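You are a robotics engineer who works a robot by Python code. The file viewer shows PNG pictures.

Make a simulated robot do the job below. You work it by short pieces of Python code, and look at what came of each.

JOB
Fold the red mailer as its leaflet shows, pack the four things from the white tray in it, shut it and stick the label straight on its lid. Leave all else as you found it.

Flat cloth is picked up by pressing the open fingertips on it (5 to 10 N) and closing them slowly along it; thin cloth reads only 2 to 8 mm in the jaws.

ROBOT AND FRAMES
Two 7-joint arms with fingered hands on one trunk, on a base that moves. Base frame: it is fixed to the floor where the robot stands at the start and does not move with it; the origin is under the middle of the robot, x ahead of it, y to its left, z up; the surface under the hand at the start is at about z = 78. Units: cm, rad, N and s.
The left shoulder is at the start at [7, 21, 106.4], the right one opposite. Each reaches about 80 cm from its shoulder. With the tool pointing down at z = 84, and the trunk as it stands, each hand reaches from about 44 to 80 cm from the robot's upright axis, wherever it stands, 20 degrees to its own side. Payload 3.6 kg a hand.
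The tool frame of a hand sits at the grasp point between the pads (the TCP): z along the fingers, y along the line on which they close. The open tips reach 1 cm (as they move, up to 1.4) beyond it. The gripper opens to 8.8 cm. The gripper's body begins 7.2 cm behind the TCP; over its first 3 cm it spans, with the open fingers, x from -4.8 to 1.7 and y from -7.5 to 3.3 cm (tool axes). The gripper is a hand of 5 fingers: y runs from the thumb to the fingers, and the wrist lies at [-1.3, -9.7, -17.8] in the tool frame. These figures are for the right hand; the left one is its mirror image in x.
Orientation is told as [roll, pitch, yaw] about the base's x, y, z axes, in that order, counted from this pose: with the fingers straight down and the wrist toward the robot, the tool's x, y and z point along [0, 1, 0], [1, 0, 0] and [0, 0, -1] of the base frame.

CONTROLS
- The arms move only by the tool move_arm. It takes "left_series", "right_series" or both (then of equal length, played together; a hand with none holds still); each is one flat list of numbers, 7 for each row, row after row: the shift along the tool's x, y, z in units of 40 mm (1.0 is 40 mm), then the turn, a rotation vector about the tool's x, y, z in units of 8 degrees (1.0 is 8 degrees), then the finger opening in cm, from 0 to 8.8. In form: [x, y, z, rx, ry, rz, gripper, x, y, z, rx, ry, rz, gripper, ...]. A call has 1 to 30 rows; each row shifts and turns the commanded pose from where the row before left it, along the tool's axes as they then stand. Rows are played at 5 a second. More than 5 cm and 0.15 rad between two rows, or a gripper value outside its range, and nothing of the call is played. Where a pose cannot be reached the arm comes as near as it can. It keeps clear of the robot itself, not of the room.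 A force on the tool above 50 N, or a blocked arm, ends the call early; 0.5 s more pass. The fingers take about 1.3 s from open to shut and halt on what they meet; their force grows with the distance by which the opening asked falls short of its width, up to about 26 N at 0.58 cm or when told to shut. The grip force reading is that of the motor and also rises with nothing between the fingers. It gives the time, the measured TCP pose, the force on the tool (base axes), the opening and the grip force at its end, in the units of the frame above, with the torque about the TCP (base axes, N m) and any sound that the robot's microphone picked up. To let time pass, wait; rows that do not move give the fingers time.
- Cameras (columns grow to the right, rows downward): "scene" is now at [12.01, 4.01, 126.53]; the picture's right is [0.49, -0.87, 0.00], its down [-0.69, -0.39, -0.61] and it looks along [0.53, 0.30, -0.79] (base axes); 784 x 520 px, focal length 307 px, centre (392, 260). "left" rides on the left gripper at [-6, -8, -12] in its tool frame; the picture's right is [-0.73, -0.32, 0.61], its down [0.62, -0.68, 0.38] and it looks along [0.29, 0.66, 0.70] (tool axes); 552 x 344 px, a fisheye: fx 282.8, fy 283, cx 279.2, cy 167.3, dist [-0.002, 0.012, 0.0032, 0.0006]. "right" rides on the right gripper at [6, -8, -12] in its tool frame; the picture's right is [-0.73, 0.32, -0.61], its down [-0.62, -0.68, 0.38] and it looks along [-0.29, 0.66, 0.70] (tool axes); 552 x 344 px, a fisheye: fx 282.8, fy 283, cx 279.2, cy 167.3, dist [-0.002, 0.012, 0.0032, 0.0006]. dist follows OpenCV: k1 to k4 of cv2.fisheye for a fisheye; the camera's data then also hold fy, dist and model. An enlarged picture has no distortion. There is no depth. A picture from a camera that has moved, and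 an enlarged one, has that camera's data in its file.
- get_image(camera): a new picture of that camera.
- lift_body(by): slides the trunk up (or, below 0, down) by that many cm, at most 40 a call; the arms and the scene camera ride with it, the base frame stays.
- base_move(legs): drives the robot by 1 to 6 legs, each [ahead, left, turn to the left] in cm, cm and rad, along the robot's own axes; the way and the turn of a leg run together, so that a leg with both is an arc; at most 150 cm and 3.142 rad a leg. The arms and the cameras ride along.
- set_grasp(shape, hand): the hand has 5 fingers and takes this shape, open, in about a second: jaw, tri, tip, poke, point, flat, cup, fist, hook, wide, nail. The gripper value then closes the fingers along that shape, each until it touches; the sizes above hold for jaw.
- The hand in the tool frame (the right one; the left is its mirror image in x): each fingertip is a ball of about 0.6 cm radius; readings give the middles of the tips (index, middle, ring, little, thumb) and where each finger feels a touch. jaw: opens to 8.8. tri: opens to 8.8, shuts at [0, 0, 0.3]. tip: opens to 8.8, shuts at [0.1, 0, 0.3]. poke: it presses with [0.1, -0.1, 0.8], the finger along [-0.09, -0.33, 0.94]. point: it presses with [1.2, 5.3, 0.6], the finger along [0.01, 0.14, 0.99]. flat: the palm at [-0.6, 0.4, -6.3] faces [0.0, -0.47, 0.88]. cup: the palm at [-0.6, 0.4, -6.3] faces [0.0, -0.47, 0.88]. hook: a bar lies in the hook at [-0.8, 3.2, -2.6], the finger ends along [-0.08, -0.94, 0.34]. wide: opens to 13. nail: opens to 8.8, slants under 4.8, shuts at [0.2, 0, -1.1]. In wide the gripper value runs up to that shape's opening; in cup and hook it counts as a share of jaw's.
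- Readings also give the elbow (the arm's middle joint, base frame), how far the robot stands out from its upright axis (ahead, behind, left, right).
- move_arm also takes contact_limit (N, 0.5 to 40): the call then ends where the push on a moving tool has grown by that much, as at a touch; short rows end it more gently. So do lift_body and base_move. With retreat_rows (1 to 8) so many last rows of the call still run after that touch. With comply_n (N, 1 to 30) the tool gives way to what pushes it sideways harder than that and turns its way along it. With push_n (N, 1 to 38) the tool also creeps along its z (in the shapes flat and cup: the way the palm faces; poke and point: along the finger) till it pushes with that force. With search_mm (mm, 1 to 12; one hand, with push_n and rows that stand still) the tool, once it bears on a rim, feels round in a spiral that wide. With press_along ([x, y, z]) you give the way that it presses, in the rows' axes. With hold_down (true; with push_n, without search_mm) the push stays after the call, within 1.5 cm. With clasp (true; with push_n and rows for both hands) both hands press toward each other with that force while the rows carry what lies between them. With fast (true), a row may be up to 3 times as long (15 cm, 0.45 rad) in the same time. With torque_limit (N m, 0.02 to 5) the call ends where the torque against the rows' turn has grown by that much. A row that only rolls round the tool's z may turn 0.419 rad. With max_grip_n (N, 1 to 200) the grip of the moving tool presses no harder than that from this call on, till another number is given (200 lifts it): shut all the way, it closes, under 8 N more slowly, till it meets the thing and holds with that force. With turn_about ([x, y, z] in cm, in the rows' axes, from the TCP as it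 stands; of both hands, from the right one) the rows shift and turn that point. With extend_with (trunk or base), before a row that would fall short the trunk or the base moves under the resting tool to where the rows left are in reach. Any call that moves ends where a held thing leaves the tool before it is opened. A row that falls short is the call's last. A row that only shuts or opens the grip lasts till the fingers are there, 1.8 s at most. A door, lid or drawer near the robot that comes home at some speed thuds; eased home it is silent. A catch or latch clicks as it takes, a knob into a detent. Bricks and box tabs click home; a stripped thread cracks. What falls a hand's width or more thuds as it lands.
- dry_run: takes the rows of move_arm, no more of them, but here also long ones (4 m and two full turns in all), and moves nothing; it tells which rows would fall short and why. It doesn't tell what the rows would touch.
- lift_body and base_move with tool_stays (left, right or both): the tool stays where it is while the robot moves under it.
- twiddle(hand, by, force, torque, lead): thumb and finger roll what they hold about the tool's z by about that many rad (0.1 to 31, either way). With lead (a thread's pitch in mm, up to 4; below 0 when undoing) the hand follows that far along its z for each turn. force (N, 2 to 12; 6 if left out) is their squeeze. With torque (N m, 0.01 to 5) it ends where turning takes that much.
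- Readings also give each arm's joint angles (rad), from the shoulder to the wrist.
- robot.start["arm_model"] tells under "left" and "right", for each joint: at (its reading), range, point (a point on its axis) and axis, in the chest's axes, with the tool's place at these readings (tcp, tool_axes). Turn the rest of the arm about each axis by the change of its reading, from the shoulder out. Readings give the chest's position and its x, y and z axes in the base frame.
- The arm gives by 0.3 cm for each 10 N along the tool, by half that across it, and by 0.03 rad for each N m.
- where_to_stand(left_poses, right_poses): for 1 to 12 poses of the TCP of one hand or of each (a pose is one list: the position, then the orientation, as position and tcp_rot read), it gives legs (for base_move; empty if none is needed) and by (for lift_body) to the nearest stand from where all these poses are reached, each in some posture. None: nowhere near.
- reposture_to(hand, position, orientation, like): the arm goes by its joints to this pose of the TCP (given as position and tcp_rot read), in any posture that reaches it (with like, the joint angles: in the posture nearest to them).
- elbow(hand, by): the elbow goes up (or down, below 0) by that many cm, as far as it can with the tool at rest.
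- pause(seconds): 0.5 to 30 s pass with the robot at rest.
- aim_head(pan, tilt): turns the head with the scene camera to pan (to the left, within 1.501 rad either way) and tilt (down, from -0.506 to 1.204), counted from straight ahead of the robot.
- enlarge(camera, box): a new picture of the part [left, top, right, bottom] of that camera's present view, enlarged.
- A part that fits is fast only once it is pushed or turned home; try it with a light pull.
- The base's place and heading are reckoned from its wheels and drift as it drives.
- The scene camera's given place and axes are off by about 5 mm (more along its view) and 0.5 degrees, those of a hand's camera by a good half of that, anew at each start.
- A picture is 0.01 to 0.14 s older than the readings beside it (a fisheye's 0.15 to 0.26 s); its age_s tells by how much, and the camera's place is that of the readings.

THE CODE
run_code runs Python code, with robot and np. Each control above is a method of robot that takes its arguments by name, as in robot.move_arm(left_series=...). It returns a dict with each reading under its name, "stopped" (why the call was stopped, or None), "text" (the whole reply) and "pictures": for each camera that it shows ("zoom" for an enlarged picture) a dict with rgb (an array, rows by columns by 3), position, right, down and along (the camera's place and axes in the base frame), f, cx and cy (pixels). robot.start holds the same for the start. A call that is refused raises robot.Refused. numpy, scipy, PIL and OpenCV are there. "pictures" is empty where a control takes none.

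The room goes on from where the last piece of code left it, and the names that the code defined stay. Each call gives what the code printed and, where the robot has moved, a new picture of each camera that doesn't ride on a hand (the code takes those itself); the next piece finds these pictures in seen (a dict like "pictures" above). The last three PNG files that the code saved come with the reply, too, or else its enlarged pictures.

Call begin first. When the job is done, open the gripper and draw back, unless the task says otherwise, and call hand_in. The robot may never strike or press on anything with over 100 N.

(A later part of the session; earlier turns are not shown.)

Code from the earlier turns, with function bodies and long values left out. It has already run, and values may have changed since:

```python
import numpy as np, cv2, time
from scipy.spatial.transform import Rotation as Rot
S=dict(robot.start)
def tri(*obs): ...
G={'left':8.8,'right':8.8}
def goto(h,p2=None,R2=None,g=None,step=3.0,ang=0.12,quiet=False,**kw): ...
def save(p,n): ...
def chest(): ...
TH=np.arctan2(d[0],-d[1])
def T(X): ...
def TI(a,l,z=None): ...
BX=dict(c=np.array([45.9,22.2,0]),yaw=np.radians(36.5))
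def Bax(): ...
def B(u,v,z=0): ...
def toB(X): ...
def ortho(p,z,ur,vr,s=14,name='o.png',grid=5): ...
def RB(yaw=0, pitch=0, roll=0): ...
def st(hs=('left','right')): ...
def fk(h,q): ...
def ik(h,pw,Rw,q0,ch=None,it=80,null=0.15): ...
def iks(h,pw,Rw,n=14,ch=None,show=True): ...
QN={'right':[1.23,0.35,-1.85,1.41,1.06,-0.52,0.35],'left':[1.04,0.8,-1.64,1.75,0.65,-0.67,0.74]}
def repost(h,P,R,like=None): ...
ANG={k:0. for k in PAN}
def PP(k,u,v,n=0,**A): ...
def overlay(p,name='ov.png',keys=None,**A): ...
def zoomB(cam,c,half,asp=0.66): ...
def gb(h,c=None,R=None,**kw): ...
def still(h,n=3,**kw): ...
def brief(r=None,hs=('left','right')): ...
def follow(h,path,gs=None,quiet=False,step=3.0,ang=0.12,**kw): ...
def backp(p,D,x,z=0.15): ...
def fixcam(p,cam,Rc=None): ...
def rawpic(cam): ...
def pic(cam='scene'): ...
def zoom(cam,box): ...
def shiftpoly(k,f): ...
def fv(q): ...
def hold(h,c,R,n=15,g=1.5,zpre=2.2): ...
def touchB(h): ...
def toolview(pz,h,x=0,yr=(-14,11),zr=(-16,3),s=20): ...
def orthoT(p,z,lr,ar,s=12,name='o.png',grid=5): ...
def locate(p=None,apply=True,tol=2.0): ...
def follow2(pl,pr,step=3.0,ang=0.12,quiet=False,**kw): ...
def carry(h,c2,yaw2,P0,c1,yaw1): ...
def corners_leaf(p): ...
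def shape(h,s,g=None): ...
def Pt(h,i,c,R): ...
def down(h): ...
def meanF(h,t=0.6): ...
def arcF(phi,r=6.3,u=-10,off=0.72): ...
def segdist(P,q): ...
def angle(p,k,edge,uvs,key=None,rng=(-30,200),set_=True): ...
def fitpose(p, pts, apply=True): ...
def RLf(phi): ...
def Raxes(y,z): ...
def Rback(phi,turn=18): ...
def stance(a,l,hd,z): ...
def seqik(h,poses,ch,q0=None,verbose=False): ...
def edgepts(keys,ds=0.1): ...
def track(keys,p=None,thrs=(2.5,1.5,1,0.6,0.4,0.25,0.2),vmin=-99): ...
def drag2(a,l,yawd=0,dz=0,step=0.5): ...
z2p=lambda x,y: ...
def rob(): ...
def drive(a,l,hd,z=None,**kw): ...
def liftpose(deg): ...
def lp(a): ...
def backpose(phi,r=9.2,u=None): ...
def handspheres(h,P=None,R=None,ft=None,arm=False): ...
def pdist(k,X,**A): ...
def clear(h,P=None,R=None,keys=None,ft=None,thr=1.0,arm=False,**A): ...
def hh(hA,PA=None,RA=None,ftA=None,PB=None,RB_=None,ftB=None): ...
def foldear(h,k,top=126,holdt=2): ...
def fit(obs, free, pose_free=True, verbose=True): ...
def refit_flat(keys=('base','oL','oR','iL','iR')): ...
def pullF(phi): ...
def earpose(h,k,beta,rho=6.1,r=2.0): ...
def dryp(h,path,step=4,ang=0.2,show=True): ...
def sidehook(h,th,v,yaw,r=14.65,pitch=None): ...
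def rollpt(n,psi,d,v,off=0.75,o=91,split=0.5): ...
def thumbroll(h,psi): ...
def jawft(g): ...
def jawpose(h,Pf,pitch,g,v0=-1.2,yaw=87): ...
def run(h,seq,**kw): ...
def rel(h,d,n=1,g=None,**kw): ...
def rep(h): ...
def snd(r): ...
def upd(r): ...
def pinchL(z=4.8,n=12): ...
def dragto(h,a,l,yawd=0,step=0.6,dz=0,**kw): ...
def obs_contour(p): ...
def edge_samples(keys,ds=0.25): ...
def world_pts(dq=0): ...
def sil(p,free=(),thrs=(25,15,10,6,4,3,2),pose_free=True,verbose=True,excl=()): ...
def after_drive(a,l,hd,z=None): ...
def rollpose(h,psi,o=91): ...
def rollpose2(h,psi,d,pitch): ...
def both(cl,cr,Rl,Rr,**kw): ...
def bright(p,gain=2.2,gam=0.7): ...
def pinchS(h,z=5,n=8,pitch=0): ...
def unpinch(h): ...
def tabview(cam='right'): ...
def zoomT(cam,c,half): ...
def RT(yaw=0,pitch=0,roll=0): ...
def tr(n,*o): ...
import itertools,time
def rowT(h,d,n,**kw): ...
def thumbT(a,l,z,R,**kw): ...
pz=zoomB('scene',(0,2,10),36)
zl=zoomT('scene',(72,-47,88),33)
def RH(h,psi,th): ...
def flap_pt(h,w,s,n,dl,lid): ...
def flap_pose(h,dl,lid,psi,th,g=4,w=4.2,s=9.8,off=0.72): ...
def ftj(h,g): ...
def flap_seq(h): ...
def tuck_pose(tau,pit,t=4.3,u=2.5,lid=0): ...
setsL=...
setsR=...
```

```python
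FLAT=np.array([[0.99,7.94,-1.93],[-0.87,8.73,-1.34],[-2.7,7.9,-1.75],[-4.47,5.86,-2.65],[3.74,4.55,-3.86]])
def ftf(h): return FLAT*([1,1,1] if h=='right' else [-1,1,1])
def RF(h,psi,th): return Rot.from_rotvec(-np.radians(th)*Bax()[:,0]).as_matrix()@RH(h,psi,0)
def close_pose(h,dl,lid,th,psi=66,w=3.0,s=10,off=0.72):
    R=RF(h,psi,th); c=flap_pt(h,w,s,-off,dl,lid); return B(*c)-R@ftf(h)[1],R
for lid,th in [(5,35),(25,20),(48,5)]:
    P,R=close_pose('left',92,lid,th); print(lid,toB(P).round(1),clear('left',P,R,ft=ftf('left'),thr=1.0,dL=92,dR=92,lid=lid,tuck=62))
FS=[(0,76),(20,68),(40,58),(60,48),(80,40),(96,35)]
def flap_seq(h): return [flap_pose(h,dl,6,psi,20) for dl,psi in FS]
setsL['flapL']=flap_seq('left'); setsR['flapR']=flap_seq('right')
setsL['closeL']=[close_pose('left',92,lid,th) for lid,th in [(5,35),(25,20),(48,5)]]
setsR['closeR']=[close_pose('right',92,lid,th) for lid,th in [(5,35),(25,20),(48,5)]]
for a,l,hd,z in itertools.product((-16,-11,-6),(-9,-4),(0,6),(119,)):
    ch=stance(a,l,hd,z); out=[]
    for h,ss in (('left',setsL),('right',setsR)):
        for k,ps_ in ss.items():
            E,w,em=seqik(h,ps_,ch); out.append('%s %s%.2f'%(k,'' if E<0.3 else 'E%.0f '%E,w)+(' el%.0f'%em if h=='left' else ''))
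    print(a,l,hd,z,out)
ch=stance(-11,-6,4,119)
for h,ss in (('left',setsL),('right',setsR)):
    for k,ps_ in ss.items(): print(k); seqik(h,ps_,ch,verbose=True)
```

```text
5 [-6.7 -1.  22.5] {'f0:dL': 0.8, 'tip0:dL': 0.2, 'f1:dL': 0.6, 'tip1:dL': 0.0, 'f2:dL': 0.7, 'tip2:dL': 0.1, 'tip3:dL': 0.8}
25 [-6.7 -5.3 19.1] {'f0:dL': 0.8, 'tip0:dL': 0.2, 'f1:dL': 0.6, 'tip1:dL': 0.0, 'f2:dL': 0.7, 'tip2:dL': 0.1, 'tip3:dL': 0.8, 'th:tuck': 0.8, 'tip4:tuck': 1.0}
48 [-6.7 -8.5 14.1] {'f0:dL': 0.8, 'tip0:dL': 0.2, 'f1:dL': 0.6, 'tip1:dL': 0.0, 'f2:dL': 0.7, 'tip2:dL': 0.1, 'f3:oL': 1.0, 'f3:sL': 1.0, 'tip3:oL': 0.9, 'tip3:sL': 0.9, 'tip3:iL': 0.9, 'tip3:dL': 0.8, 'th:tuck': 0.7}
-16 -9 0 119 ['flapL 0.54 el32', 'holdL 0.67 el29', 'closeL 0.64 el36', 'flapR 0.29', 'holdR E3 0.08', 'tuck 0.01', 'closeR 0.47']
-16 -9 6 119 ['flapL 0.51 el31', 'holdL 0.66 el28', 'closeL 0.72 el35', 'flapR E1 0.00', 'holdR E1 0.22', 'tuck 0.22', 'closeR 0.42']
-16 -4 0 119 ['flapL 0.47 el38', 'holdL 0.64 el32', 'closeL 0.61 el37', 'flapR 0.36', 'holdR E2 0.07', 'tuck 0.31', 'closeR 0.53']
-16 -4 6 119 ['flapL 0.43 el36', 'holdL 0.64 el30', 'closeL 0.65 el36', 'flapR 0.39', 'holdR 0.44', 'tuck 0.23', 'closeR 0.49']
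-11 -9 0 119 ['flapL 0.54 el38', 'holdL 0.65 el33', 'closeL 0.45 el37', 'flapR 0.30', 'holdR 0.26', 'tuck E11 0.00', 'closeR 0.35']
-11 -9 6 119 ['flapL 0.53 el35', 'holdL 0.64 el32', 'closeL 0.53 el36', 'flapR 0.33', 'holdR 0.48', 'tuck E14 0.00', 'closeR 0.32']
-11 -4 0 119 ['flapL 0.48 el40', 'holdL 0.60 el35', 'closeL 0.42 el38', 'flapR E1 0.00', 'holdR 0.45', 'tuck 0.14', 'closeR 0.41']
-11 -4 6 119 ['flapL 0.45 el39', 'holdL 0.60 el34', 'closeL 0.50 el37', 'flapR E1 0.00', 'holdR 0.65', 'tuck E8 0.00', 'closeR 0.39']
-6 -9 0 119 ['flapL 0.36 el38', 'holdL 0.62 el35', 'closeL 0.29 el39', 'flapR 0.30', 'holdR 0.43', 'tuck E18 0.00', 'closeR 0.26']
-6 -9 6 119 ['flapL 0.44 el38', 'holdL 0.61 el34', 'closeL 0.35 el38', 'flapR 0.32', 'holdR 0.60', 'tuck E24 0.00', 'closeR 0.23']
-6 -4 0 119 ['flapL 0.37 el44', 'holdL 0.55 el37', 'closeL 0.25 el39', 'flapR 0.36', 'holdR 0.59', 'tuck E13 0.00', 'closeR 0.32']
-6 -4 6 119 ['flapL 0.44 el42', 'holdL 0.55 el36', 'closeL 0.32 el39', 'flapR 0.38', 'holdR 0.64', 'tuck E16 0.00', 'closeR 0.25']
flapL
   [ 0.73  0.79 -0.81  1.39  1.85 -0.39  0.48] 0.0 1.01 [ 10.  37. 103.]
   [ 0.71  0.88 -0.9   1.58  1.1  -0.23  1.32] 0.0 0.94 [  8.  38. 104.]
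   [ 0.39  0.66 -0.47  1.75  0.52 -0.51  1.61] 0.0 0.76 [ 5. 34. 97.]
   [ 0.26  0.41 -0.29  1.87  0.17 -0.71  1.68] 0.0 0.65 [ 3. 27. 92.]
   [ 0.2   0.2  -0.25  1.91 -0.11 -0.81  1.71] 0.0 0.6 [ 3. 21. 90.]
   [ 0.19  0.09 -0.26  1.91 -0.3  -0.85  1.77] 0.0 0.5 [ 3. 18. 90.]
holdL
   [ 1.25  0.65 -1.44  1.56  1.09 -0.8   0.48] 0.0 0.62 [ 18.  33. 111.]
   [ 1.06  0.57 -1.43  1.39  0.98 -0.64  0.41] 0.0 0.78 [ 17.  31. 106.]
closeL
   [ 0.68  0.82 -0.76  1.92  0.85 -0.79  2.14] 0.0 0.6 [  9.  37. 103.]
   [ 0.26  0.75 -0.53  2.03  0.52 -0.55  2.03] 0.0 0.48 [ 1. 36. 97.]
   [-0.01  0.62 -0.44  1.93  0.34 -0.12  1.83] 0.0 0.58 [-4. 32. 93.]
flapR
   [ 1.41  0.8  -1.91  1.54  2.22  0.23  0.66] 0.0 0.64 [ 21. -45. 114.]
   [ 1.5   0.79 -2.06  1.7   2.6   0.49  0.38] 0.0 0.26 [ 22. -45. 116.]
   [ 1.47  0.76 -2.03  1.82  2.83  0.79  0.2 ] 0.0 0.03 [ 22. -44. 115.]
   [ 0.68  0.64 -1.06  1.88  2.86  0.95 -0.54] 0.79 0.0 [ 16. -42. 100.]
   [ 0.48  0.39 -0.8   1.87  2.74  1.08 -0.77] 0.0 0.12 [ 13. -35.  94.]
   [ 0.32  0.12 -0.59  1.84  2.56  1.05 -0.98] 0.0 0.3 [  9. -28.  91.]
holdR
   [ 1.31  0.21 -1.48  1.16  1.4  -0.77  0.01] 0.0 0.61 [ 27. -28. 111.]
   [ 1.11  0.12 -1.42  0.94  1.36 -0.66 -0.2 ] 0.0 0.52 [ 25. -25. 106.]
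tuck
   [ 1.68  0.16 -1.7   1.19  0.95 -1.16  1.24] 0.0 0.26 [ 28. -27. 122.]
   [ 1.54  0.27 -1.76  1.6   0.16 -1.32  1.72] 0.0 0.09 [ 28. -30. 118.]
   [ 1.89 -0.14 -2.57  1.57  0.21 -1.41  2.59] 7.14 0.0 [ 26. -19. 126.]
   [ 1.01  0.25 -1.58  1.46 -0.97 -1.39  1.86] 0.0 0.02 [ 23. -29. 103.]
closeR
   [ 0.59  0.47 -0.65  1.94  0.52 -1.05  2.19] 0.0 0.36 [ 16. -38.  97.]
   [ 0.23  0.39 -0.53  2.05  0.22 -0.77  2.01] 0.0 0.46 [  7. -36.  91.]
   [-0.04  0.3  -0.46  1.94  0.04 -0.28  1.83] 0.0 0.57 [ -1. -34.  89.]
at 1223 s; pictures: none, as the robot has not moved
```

```python
after_drive(-14,-10,4,119)
drive(-14,-10,4,119,contact_limit=10)
r=upd(robot.aim_head(pan=0.05,tilt=0.85))
print(st())
TH_=35
def flap_seq(h,th=35): return [flap_pose(h,dl,6,psi,th) for dl,psi in FS]
for l in (-10,-6):
  for th in (30,42):
    ch=stance(-14,l,4,119)
    for h in('left','right'): print(l,th,h); seqik(h,flap_seq(h,th),ch,verbose=True)
```

```text
left [-22.02 -21.88  20.58] {} elbow [ -9.  42. 118.] wristT [ 16.  27. 116.]
right [ 31.06 -22.73  25.49] {} elbow [ -1. -61. 119.] wristT [ 17. -37. 120.]
robot [-13.84 -10.33   3.54 118.77]
L B [-22.05 -21.52  20.53] yaw,pitch,roll [-29.3   0.1  -0.1] F(B) [ 0.   0.3 -0.6] w 3.12 q [ 1.92  1.63 -2.    2.28  1.41 -0.88  0.16] elbowT [ -9.  42. 118.]
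R B [ 31.26 -22.37  25.52] yaw,pitch,roll [37.  -4.9  0. ] F(B) [ 0.4 -0.4 -0.1] w 1.23 q [ 1.26  1.56 -1.19  2.48  1.38 -0.92  0.37] elbowT [ -0. -61. 119.]
None
-10 30 left
   [ 0.94  0.79 -0.96  1.2   1.84 -0.51  0.44] 0.0 0.91 [ 10.  33. 107.]
   [ 0.99  0.9  -1.16  1.41  1.37 -0.3   1.09] 0.0 1.1 [  8.  35. 109.]
   [ 0.75  0.86 -0.86  1.61  0.62 -0.5   1.73] 0.0 0.91 [  6.  34. 104.]
   [ 0.55  0.7  -0.61  1.74  0.28 -0.76  1.88] 0.0 0.65 [ 5. 31. 99.]
   [ 0.45  0.51 -0.48  1.8   0.05 -0.95  1.89] 0.0 0.46 [ 5. 26. 96.]
   [ 0.41  0.34 -0.39  1.81 -0.11 -1.04  1.84] 0.0 0.38 [ 5. 21. 93.]
-10 30 right
   [ 0.95  0.59 -1.05  1.42  0.85 -0.46  1.45] 0.0 0.95 [ 18. -44. 104.]
   [ 0.77  0.53 -0.86  1.56  0.47 -0.65  1.69] 0.0 0.76 [ 16. -43. 101.]
   [ 0.62  0.39 -0.7   1.67  0.14 -0.87  1.82] 0.0 0.55 [ 14. -39.  97.]
   [ 0.52  0.2  -0.6   1.71 -0.16 -1.03  1.86] 0.0 0.38 [ 12. -34.  94.]
   [ 0.46  0.01 -0.54  1.68 -0.41 -1.11  1.88] 0.0 0.31 [ 10. -28.  93.]
   [ 0.44 -0.1  -0.52  1.63 -0.57 -1.14  1.93] 0.0 0.28 [  9. -25.  93.]
-10 42 left
   [ 1.13  0.83 -1.22  1.26  1.59 -0.52  0.72] 0.0 0.9 [ 11.  33. 110.]
   [ 1.12  0.9  -1.27  1.45  1.12 -0.48  1.29] 0.0 0.93 [  9.  35. 111.]
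   [ 0.99  0.89 -1.12  1.62  0.66 -0.67  1.75] 0.0 0.74 [  8.  35. 108.]
   [ 0.86  0.81 -0.97  1.73  0.39 -0.93  1.96] 0.0 0.49 [  8.  33. 105.]
   [ 0.78  0.69 -0.87  1.77  0.22 -1.14  2.05] 0.0 0.28 [  9.  30. 103.]
   [ 0.72  0.58 -0.79  1.77  0.1  -1.26  2.05] 0.0 0.15 [  9.  28. 100.]
-10 42 right
   [ 1.07  0.58 -1.15  1.43  0.8  -0.66  1.48] 0.0 0.75 [ 20. -43. 107.]
   [ 0.97  0.56 -1.06  1.56  0.52 -0.83  1.72] 0.0 0.58 [ 19. -43. 105.]
   [ 0.88  0.48 -0.98  1.65  0.27 -1.05  1.9 ] 0.0 0.36 [ 18. -41. 102.]
   [ 0.79  0.34 -0.9   1.67  0.05 -1.26  1.99] 0.0 0.15 [ 17. -37.  99.]
   [ 0.68  0.13 -0.75  1.63 -0.2  -1.38  1.94] 0.0 0.03 [ 15. -31.  96.]
   [ 0.52 -0.18 -0.46  1.58 -0.54 -1.32  1.72] 0.0 0.1 [ 11. -23.  94.]
-6 30 left
   [ 1.    0.78 -1.11  1.28  1.73 -0.4   0.64] 0.0 1.02 [ 10.  36. 108.]
   [ 1.    0.86 -1.2   1.48  1.02 -0.31  1.46] 0.0 1.04 [  9.  38. 108.]
   [ 0.72  0.77 -0.83  1.65  0.49 -0.59  1.8 ] 0.0 0.82 [  7.  36. 103.]
   [ 0.55  0.6  -0.62  1.76  0.18 -0.84  1.89] 0.0 0.57 [ 6. 32. 98.]
   [ 0.46  0.4  -0.5   1.8  -0.05 -1.01  1.89] 0.0 0.4 [ 6. 27. 94.]
   [ 0.41  0.22 -0.42  1.8  -0.22 -1.07  1.83] 0.0 0.34 [ 5. 22. 92.]
-6 30 right
   [ 1.    0.71 -1.15  1.43  1.01 -0.38  1.39] 0.0 1.03 [ 17. -43. 106.]
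   [ 0.8   0.66 -0.91  1.59  0.56 -0.58  1.69] 0.0 0.83 [ 15. -42. 102.]
   [ 0.62  0.52 -0.71  1.71  0.23 -0.82  1.83] 0.0 0.59 [ 13. -39.  98.]
   [ 0.5   0.32 -0.58  1.77 -0.07 -1.01  1.87] 0.0 0.4 [ 11. -34.  94.]
   [ 0.43  0.11 -0.5   1.76 -0.32 -1.1   1.86] 0.0 0.31 [ 10. -28.  92.]
   [ 0.4  -0.03 -0.46  1.72 -0.49 -1.13  1.86] 0.0 0.29 [  9. -24.  92.]
-6 42 left
   [ 1.14  0.79 -1.25  1.33  1.39 -0.5   0.94] 0.0 0.91 [ 12.  37. 110.]
   [ 1.08  0.83 -1.22  1.5   0.93 -0.55  1.46] 0.0 0.86 [ 10.  38. 109.]
   [ 0.95  0.8  -1.07  1.65  0.56 -0.77  1.8 ] 0.0 0.64 [ 10.  37. 107.]
   [ 0.84  0.71 -0.95  1.74  0.32 -1.02  1.98] 0.0 0.39 [ 10.  35. 104.]
   [ 0.77  0.58 -0.87  1.77  0.14 -1.22  2.04] 0.0 0.2 [ 10.  32. 101.]
   [ 0.7   0.45 -0.77  1.76  0.01 -1.33  2.02] 0.0 0.09 [10. 28. 99.]
-6 42 right
   [ 1.08  0.68 -1.18  1.45  0.91 -0.61  1.41] 0.0 0.81 [ 18. -42. 108.]
   [ 0.98  0.67 -1.08  1.59  0.6  -0.77  1.7 ] 0.0 0.65 [ 17. -42. 106.]
   [ 0.87  0.59 -0.98  1.69  0.34 -1.    1.9 ] 0.0 0.42 [ 17. -40. 103.]
   [ 0.79  0.47 -0.9   1.73  0.12 -1.22  2.  ] 0.0 0.19 [ 17. -37. 100.]
   [ 0.69  0.29 -0.78  1.71 -0.09 -1.37  1.98] 0.0 0.04 [ 15. -32.  97.]
   [ 0.48 -0.12 -0.41  1.67 -0.47 -1.32  1.65] 0.0 0.1 [ 10. -21.  93.]
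at 1232 s; pictures: scene
```

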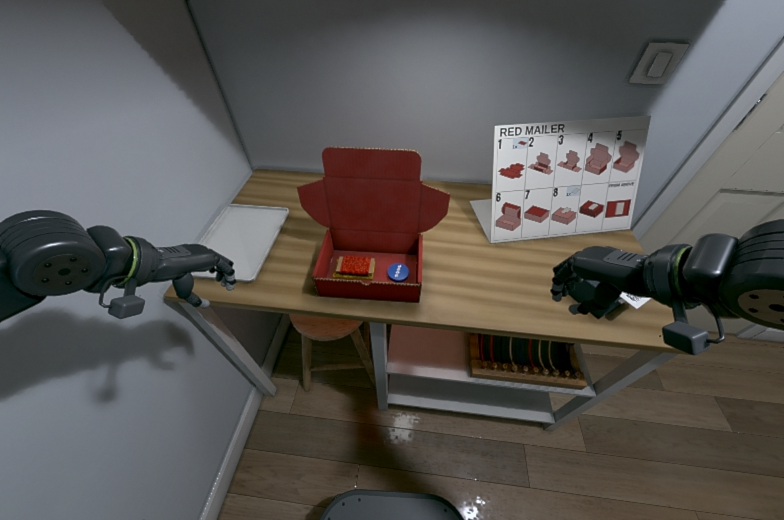

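```python
pz=zoomB('scene',(0,2,12),30); sil(pz,['K']); overlay(pz,'ov.png')
o=ortho(pz,1.8,(-13,13),(-9,9),s=25,name='o.png',grid=2)
R=RB(55,-5,3)
print(clear('right',B(6.5,0.3,2.7),R,thr=1.5))
path=[(B(14,-8,17),RB(48,-5,2)),(B(6.5,0.3,13),R),(B(6.5,0.3,2.4),R)]
print(dryp('right',path))
P0,R0_=flap_pose('left',0,0,76,30,off=2.0)
pathL=[(B(-26,-8,21),RH('left',60,50)),(P0+Bax()@[-8,-1,1.5],R0_),(P0,R0_)]+flap_seq('left',30)
print(dryp('left',pathL))
```

```text
sil n 269 rms 0.9 T [47.39  1.83] yaw 2.3 {'K': 85.8}
{'th:sR': 1.0, 'th:iR': 1.0, 'tip4:base': 1.5}
12 every row is in reach
True
20 every row is in reach
True
at 1232 s; pictures: scene, ov.png, o.png
```

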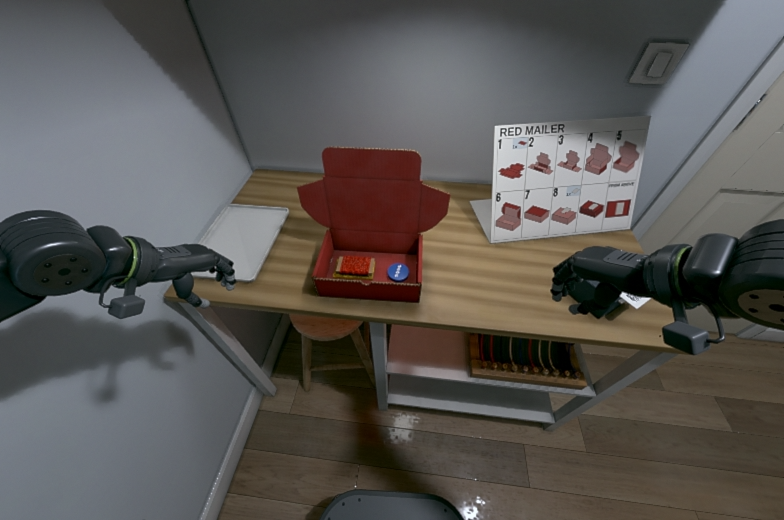

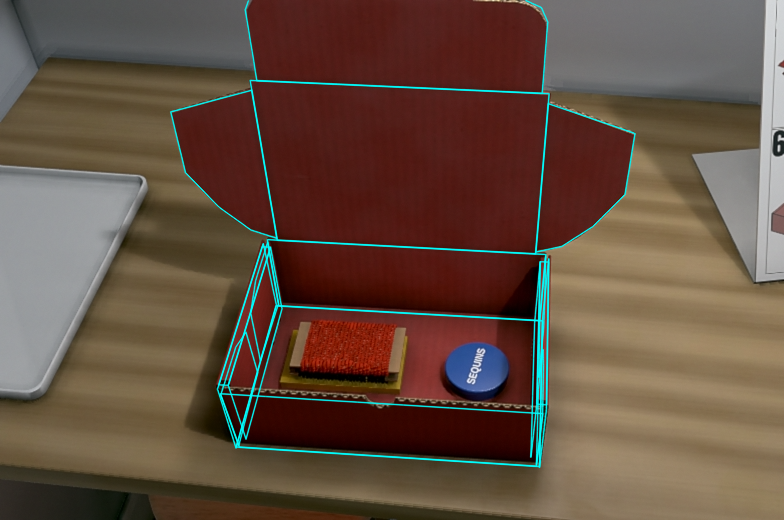

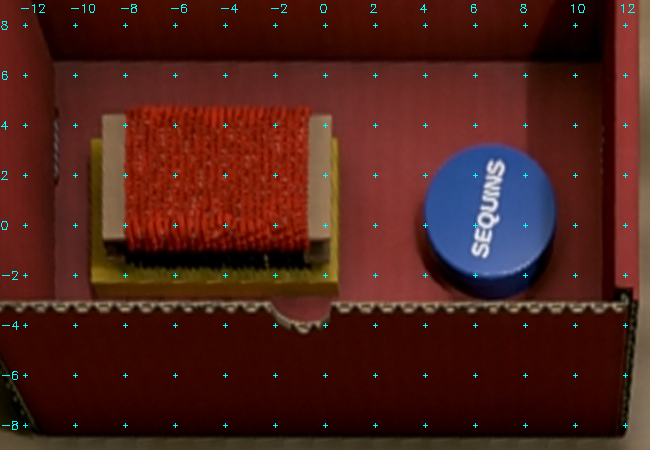

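```python
pz=zoomB('scene',(0,2,14),36); sil(pz,['K']); 
R=RB(55,-3,3)
follow('right',[(B(14,-8,17),RB(48,-5,2)),(B(6.2,0.3,13),R)],gs=[1.2,1.2],quiet=True)
gb('right',(6.2,0.3,3.9),R,contact_limit=3,step=1.0,quiet=True)
gb('right',(6.2,0.3,2.0),step=0.2,contact_limit=3,quiet=True)
r=still('right',6,push_n=14,hold_down=True); brief(r,('right',))
P0,R0_=flap_pose('left',0,0,76,30,off=1.8)
follow('left',[(B(-26,-8,21),RH('left',60,50)),(P0+Bax()@[-7,-1,1.0],R0_)],gs=[4,4])
z=zoomB('scene',(-6,3,14),26); save(bright(z,1.3),'z.png')
zl=zoomB('left',(-14,8,17),12); overlay(bright(zl,1.3),'zl.png',keys=['dL','lid','tuck'])
```

```text
sil n 422 rms 0.9 T [47.73  1.75] yaw 2.5 {'K': 87.4}
    right_touch : [None, None, None, None, [0.36, -1.44, 0.98]]
   STOP: stopped in row 9 (right hand): the force on the tool changed by as much as was asked; the commanded pose now lies on the row's line, as far along as t
R B [6.29 0.3  2.8 ] yaw,pitch,roll [54.9 -2.9  3. ] F(B) [-0.6  0.6  0.3] w 1.22 q [ 1.08  0.21 -1.34  0.93  1.4  -0.72 -0.37] elbowT [ 22. -33. 105.]
    left_mean force : [-0.05, -0.01, 0.01]
    right_mean force : [0.55, -2.24, 12.52]
    right_still pressing with : 14
    right_touch : [None, None, None, None, [0.29, -1.56, 1.05]]
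R B [6.23 0.3  2.8 ] yaw,pitch,roll [55.  -2.7  2.9] F(B) [ 2.5 -1.4 14.6] w 1.08 q [ 1.08  0.2  -1.33  0.9   1.41 -0.72 -0.39] elbowT [ 22. -32. 105.]
    right_still pressing with : 14
    right_touch : [None, None, None, None, [0.27, -1.5, 1.03]]
L B [-21.51   6.87  19.42] yaw,pitch,roll [ 13.9   0.2 -59.9] F(B) [-0.4 -0.8  0.3] w 3.96 q [ 1.18  0.86 -1.31  0.98  2.46 -0.56  0.  ] elbowT [ 11.  34. 111.]
at 1248 s; pictures: scene, z.png, zl.png
```

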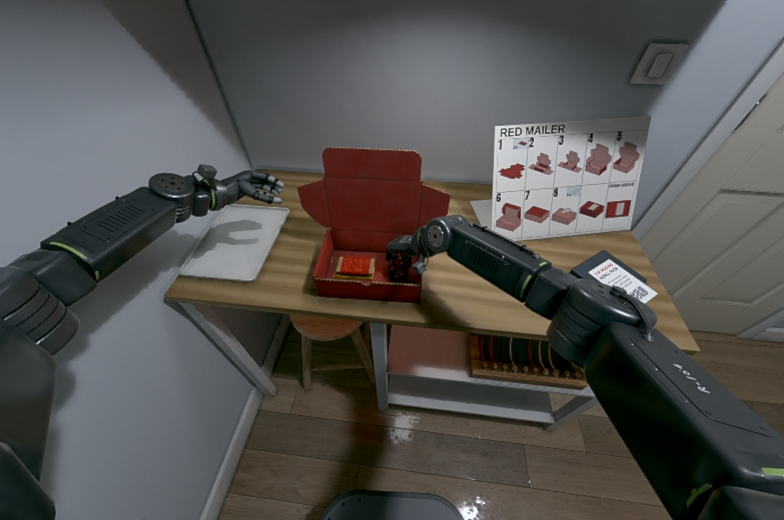

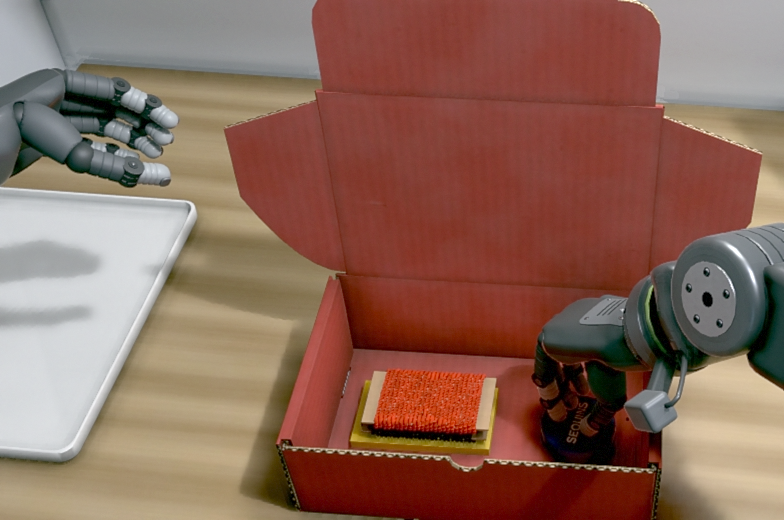

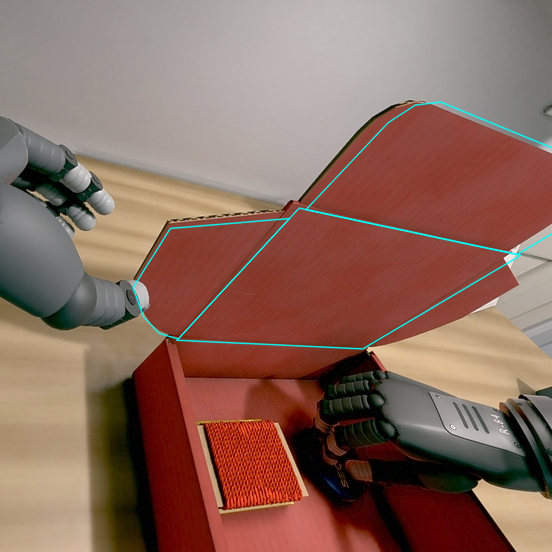

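```python
P0,R0_=flap_pose('left',0,0,76,30,off=2.1)
goto('left',P0,R0_,step=1.0,contact_limit=2.5)
path=[flap_pose('left',dl,lid,psi,30) for dl,lid,psi in [(0,1,76),(10,5,72),(25,8,66),(40,8,58)]]
follow('left',path,step=0.5,ang=0.06,contact_limit=9)
print(touchB('left'))
z=zoomB('scene',(-6,3,14),26); overlay(bright(z,1.3),'z.png',keys=['dL','lid','tuck'],dL=40,lid=8)
zl=zoomB('left',(-12,6,17),12); overlay(bright(zl,1.3),'zl.png',keys=['dL','lid','tuck'],dL=40,lid=8)
```

```text
right_still pressing with : 14
    right_touch : [None, [-1.09, 0.29, 0.43], [-2.44, 1.13, 0.66], None, None]
L B [-14.13   8.04  18.24] yaw,pitch,roll [ 14.    0.1 -59.8] F(B) [-0.1  0.7 -0.2] w 3.96 q [ 1.2   0.79 -1.4   1.08  2.34 -0.38  0.17] elbowT [ 13.  33. 111.]
    left_touch : [None, None, [2.42, 2.18, 0.04], [3.58, 2.41, -0.98], None]
    right_still pressing with : 14
    right_touch : [None, None, None, None, [0.3, -1.75, 1.06]]
L B [-13.27   2.8   18.13] yaw,pitch,roll [ 32.4   0.1 -60.4] F(B) [-1.3  1.9 -0.3] w 4.01 q [ 1.82  0.82 -2.44  1.65  2.7   0.44  0.48] elbowT [ 13.  34. 122.]
[None, None, array([-15.42,   4.02,  16.  ]), array([-16.77,   3.43,  15.5 ]), None]
at 1255 s; pictures: scene, z.png, zl.png
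```

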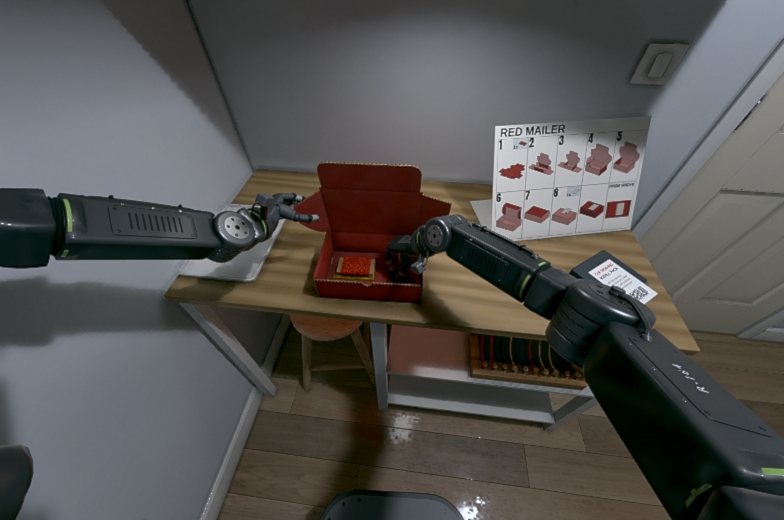

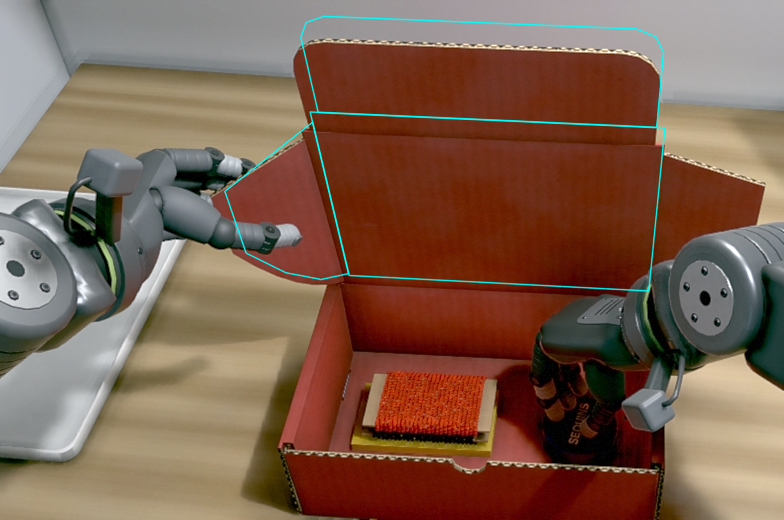

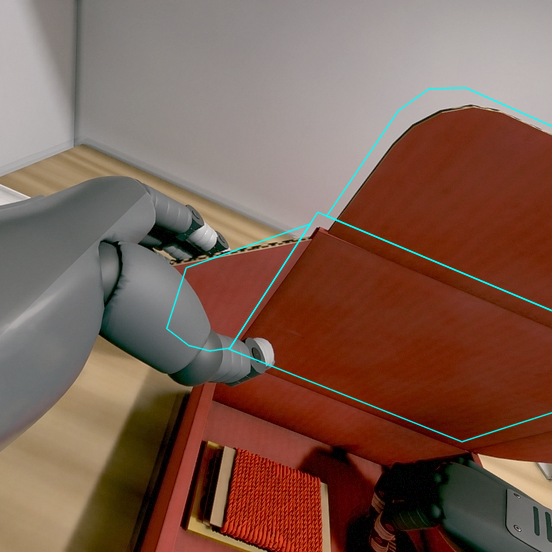

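```python
ANG.update(K=92,lid=11,dL=30)
pz=zoomB('scene',(0,2,14),34); sil(pz,['K','lid','dL','dR','tuck']); overlay(bright(pz,1.3),'ov.png')
rest_=[flap_pose('left',dl,lid,psi,30) for dl,lid,psi in [(60,8,48),(80,6,40),(96,4,35)]]
print(dryp('left',rest_))
seqik('left',rest_,chest(),q0=S['left_joint angles'],verbose=True)
```

```text
sil n 298 rms 0.7 T [47.97  1.96] yaw 2.1 {'K': 94.1, 'lid': 4.7, 'dL': 32.1, 'dR': 3.7, 'tuck': 3.6}
3 left hand would fall short: row 1, 2, 3 (row 1: joint 3, 5 at its end (1 is at the shoulder); short by 0.6 cm and 0.035 rad; another posture of the arm reaches the last pose; with extend_with the robot looks for a place from which the rows are in reach)
False
   [ 1.88  0.74 -2.57  1.81  2.86  0.73  0.46] 1.55 0.0 [ 14.  32. 124.]
   [ 1.85  0.68 -2.57  1.85  2.86  0.91  0.49] 5.52 0.0 [ 15.  31. 123.]
   [ 1.9   0.69 -2.55  2.    2.86  0.98  0.49] 14.23 0.0 [ 15.  31. 125.]
at 1255 s; pictures: scene, ov.png
```

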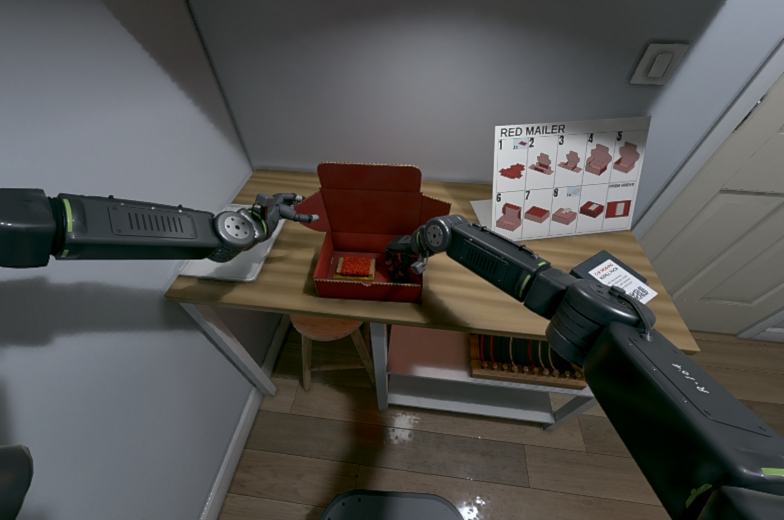

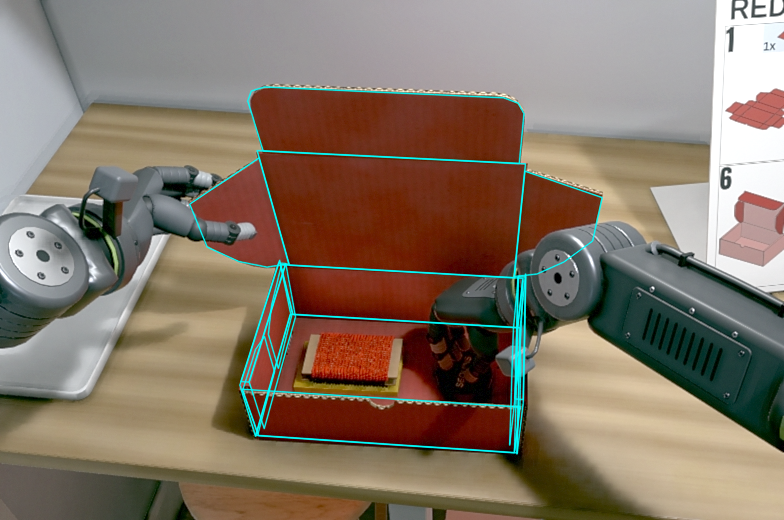

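```python
BX['c']=TI(47.6,1.8); BX['yaw']=TH+np.radians(2.4)
ANG.update(K=87.4,lid=0,dL=0,dR=0,tuck=0)
rest_=[flap_pose('left',dl,lid,psi,th,w=w) for dl,lid,psi,th,w in [(55,11,58,28,4.0),(72,9,58,25,3.8),(85,6,58,22,3.6),(96,4,58,20,3.5)]]
ok=dryp('left',rest_)
seqik('left',rest_,chest(),q0=S['left_joint angles'],verbose=True)
if ok:
    follow('left',rest_[:2],step=0.4,ang=0.06,contact_limit=9); print(touchB('left'))
    z=zoomB('scene',(-6,3,14),26); overlay(bright(z,1.3),'z.png',keys=['dL','lid','tuck'],dL=72,lid=9)
    zl=zoomB('left',(-12,6,17),12); overlay(bright(zl,1.3),'zl.png',keys=['dL','lid','tuck'],dL=72,lid=9)
```

```text
4 every row is in reach
   [ 1.69  0.9  -2.25  1.69  2.75  0.43  0.29] 0.0 0.11 [ 11.  35. 119.]
   [ 1.6   0.92 -2.15  1.7   2.71  0.45  0.3 ] 0.0 0.16 [ 11.  36. 118.]
   [ 1.52  0.92 -2.06  1.68  2.65  0.46  0.33] 0.0 0.21 [ 11.  36. 116.]
   [ 1.46  0.92 -1.99  1.67  2.61  0.46  0.35] 0.0 0.25 [ 11.  35. 115.]
    left_touch : [[-0.5, 2.4, 0.66], [0.85, 2.18, 0.58], None, None, None]
    right_still pressing with : 14
    right_touch : [None, None, None, None, [0.36, -1.61, 1.09]]
L B [-11.43   1.22  18.08] yaw,pitch,roll [ 31.9  -0.3 -64.9] F(B) [-4.5  2.  -0.6] w 4.05 q [ 1.75  0.86 -2.37  1.72  2.61  0.52  0.51] elbowT [ 12.  35. 121.]
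[array([-12.01,   3.68,  18.26]), array([-12.45,   3.16,  17.08]), None, None, None]
at 1258 s; pictures: scene, z.png, zl.png
```

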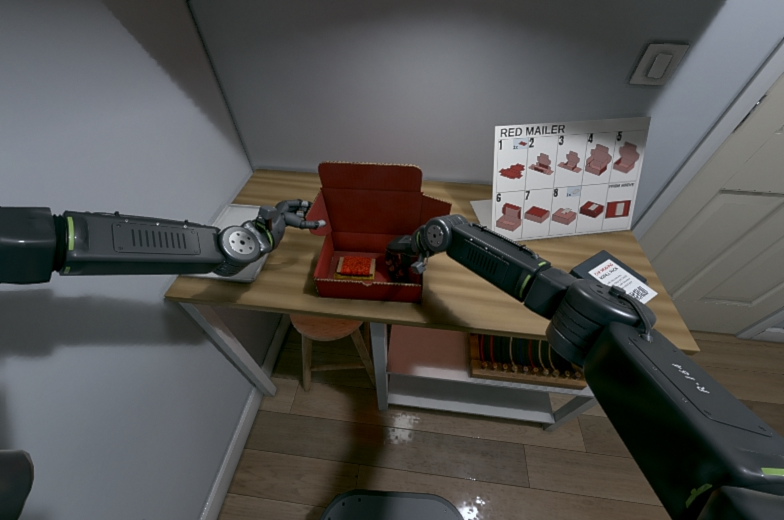

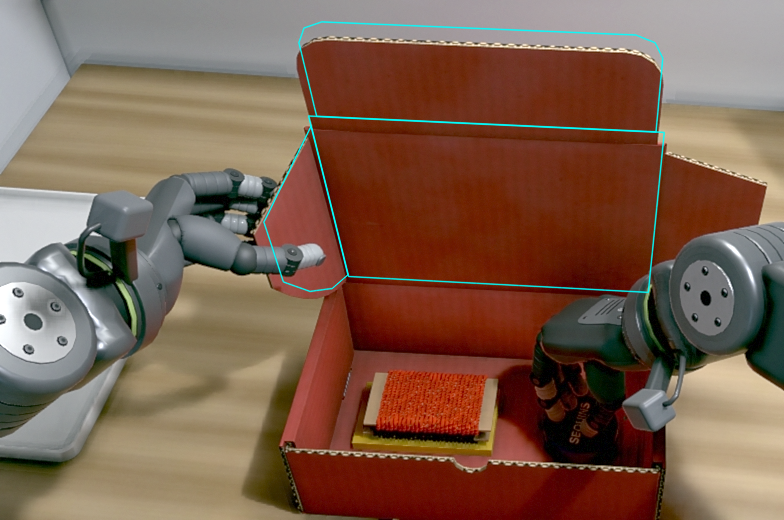

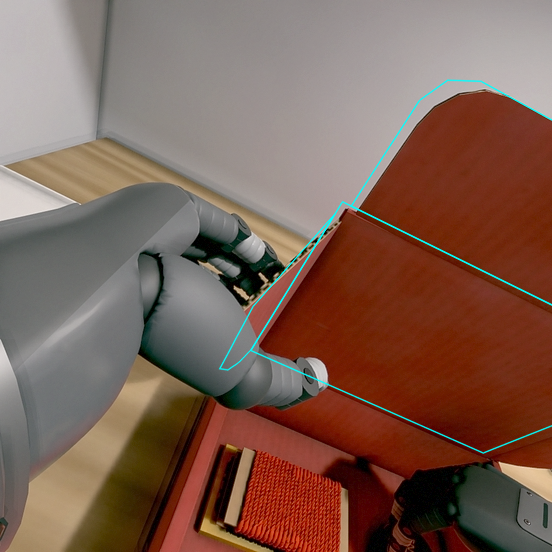

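```python
r=rel('left',(1.45,0.0,0),5,contact_limit=9); brief(r,('left',)); print(touchB('left'))
ANG.update(K=91,lid=5,dL=90)
z=zoomB('scene',(-10,4,16),12); save(bright(z,1.3),'z.png')
zl=zoomB('left',(-10,4,17),9); save(bright(zl,1.3),'zl.png')
zr=zoomB('right',(-10,4,16),12); save(bright(zr,1.3),'zr.png')
```

```text
left_touch : [[-0.75, 2.91, 1.04], None, None, None, None]
    right_still pressing with : 14
    right_touch : [None, None, None, None, [0.26, -1.63, 0.99]]
L B [-10.2    1.29  18.19] yaw,pitch,roll [ 32.1  -0.3 -65. ] F(B) [-4.7  0.7  0.7] w 4.08 q [ 1.75  0.82 -2.37  1.73  2.66  0.55  0.49] elbowT [ 13.  34. 121.]
[array([-10.68,   4.42,  18.44]), None, None, None, None]
at 1259 s; pictures: scene, z.png, zl.png, zr.png
```

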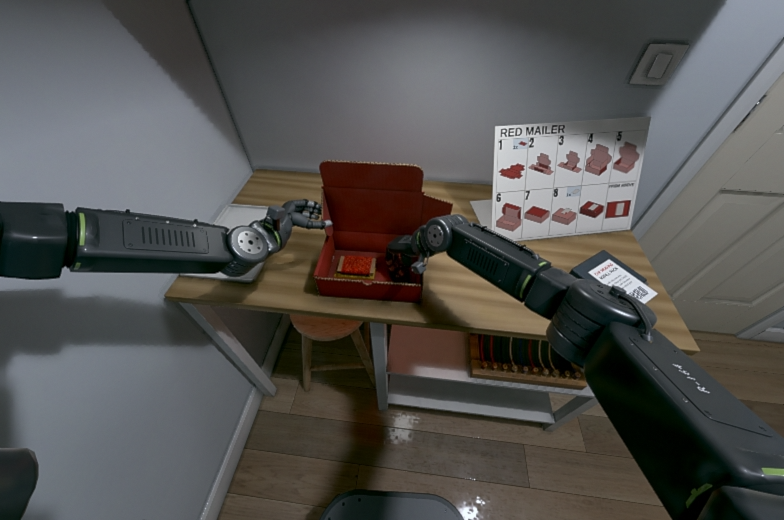

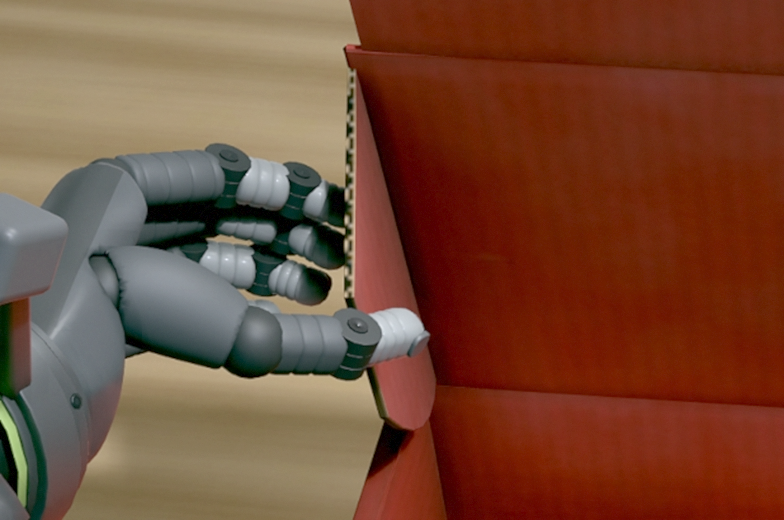

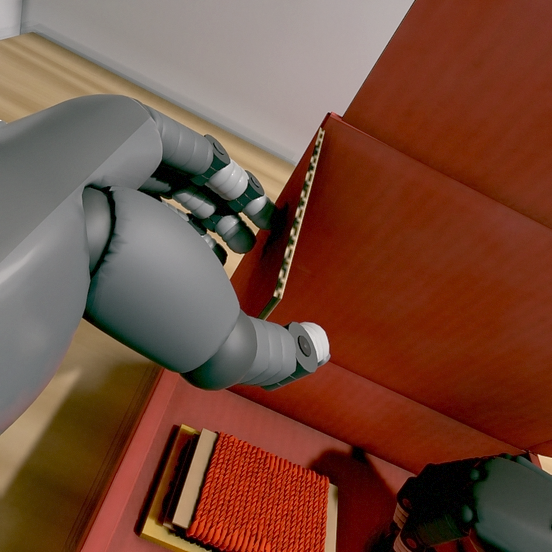

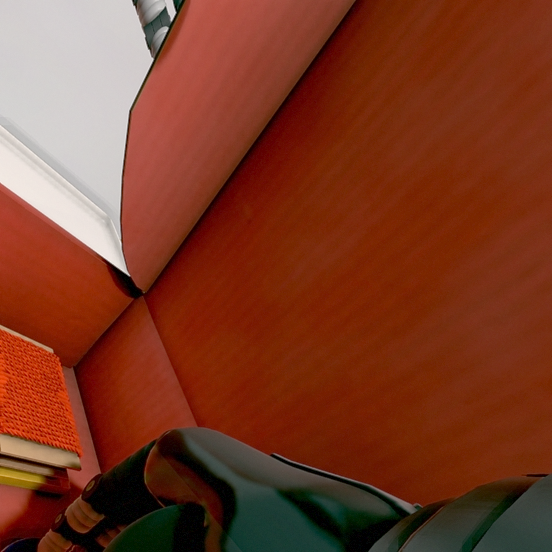

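```python
def trB(n,*o):
    X,e=tri(*o); print(n,toB(X).round(2),e); return toB(X)
a=trB('root',(z,351,69),(zl,321,129)); b=trB('tip',(z,349,297),(zl,278,296))
d=b-a; print('delta',np.degrees(np.arctan2(d[0],np.sqrt(6.55**2-d[0]**2)))+90)
```

```text
root [-10.57   5.33  22.13] [0.07, 0.07]
tip [-9.9  -0.13 18.64] [0.18, 0.18]
delta 95.7996279459854
at 1259 s; pictures: none, as the robot has not moved
```

```python
r=rel('left',(-2.5,-0.3,0.3),5,contact_limit=9)
r=rel('left',(-5,-5,2.5),4)
gb('left',(-20,-14,26),RB(-20,0,-20))
ANG.update(K=88,lid=2,dL=63,dR=0,tuck=0)
pz=zoomB('scene',(0,2,14),34); sil(pz,['K','lid','dL']); overlay(bright(pz,1.3),'ov.png')
iks('left',B(-12,-12,22),RB(-30,-5,-5))
```

```text
left hand out of reach, approached as far as the arm can : row 4 (row 4: joint 3, 5 at its end (1 is at the shoulder); short by 1.1 cm and 0.105 rad)
    right_still pressing with : 14
    right_touch : [None, None, None, None, [0.2, -1.54, 1.01]]
L B [-18.24  -7.    22.41] yaw,pitch,roll [ 15.2  -4.8 -51.2] F(B) [ 0.3  0.4 -0.1] w 3.99 q [ 2.16  1.22 -2.58  1.9   2.69  0.04 -0.  ] elbowT [  1.  40. 123.]
sil n 350 rms 0.7 T [48.07  1.86] yaw 1.6 {'K': 93.1, 'lid': 1.7, 'dL': 64.2}
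    [ 1.45  1.18 -1.5   2.02  1.36 -0.83  0.36] margin 0.50 elbowT [  4.  39. 117.] (cur)
    [ 2.3  -0.38  2.57  2.02 -1.25 -1.11 -2.12] margin 0.00 elbowT [ 16.   3. 136.] 
    [-0.65  2.51  0.19  2.02  0.34  0.04  1.88] margin 0.06 elbowT [  8.  30. 137.] 
    [ 1.37  1.18 -1.41  2.02 -1.79  0.86 -2.79] margin 0.21 elbowT [  4.  39. 116.] 
    [-0.64  2.55  0.15  2.02 -2.1  -0.07 -1.93] margin 0.01 elbowT [  8.  29. 138.] 
    [-0.78  2.23  0.48  2.02  1.61 -0.3   0.44] margin 0.34 elbowT [  6.  36. 131.]
at 1265 s; pictures: scene, ov.png
```

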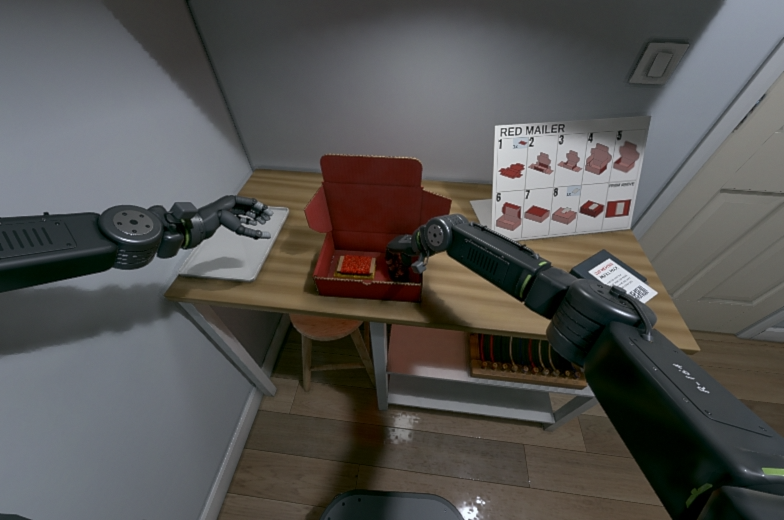

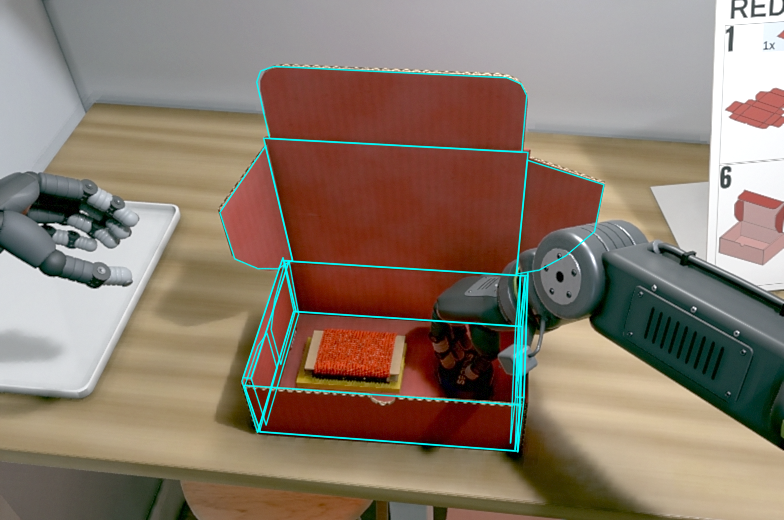

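```python
P,R=B(-17,-15,24),RB(-30,-5,-5)
q,e,m,el=ik('left',P,R,QN['left']); print(q,e,m,T(el))
q0=np.array(S['left_joint angles']); c,C=chest()
for s in np.linspace(0,1,7):
    pp,RR,pts,axs=fk('left',q0+(q-q0)*s); Pw=c+C@pp; print(toB(Pw).round(1),clear('left',Pw,C@RR,thr=4),T(c+C@pts[3]).round())
```

```text
[ 1.34  1.36 -1.32  2.07  1.51 -0.88  0.18] 2.409567650518791e-14 0.4419487557137227 [ -1.01  41.22 117.41]
[-17.9  -7.7  22.6] {} [  1.  40. 123.]
[-13.6  -9.8  23.4] {} [  2.  40. 122.]
[-11.1 -12.   23.9] {} [  1.  40. 121.]
[-10.3 -13.8  23.9] {} [  1.  41. 120.]
[-11.2 -14.9  23.7] {} [  1.  41. 119.]
[-13.5 -15.3  23.6] {} [ -0.  41. 118.]
[-17. -15.  24.] {} [ -1.  41. 117.]
at 1265 s; pictures: none, as the robot has not moved
```

```python
repost('left',P,R,like=q)
rel('right',(0,0,2),2,1.2,contact_limit=20)
rel('right',(0,0,10),4,1.2)
gb('right',(22,-8,20),RB(45,-5,0),quiet=True)
pz=zoomB('scene',(0,2,14),34); sil(pz,['K','lid','dL']); overlay(bright(pz,1.3),'ov.png')
o=ortho(pz,3.3,(-13,13),(-9,9),s=25,name='o.png',grid=2)
R=RB(-30,0,-3)
print(clear('left',B(-4,0.5,4.2),R,ft=ftj('left',2),thr=2),clear('left',B(-4,0.5,12),R,ft=ftj('left',2),thr=2),clear('left',B(-4,-3,12),R,ft=ftj('left',2),thr=2))
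```

```text
target q [ 1.27  1.36 -1.24  2.07  1.5  -0.9   0.18] 0.0 0.44 [ -0.99  41.19 116.96]
    right_still pressing with : 14
    right_touch : [None, None, None, None, [0.23, -1.5, 1.03]]
L B [-17.03 -15.    24.06] yaw,pitch,roll [-29.9  -5.2  -5.1] F(B) [0.4 0.7 0.7] w 3.99 q [ 1.32  1.36 -1.28  2.08  1.51 -0.9   0.19] elbowT [ -1.  41. 117.]
sil n 422 rms 1.0 T [48.13  1.66] yaw 2.1 {'K': 93.6, 'lid': 1.0, 'dL': 62.0}
{'f2:lid': 1.9, 'f2:K': 1.9, 'f3:lid': 1.5, 'f3:K': 1.8} {'f1:lid': 1.6, 'f2:lid': 1.3, 'f3:lid': 0.9, 'palm:lid': 1.6} {}
at 1272 s; pictures: scene, ov.png, o.png
```

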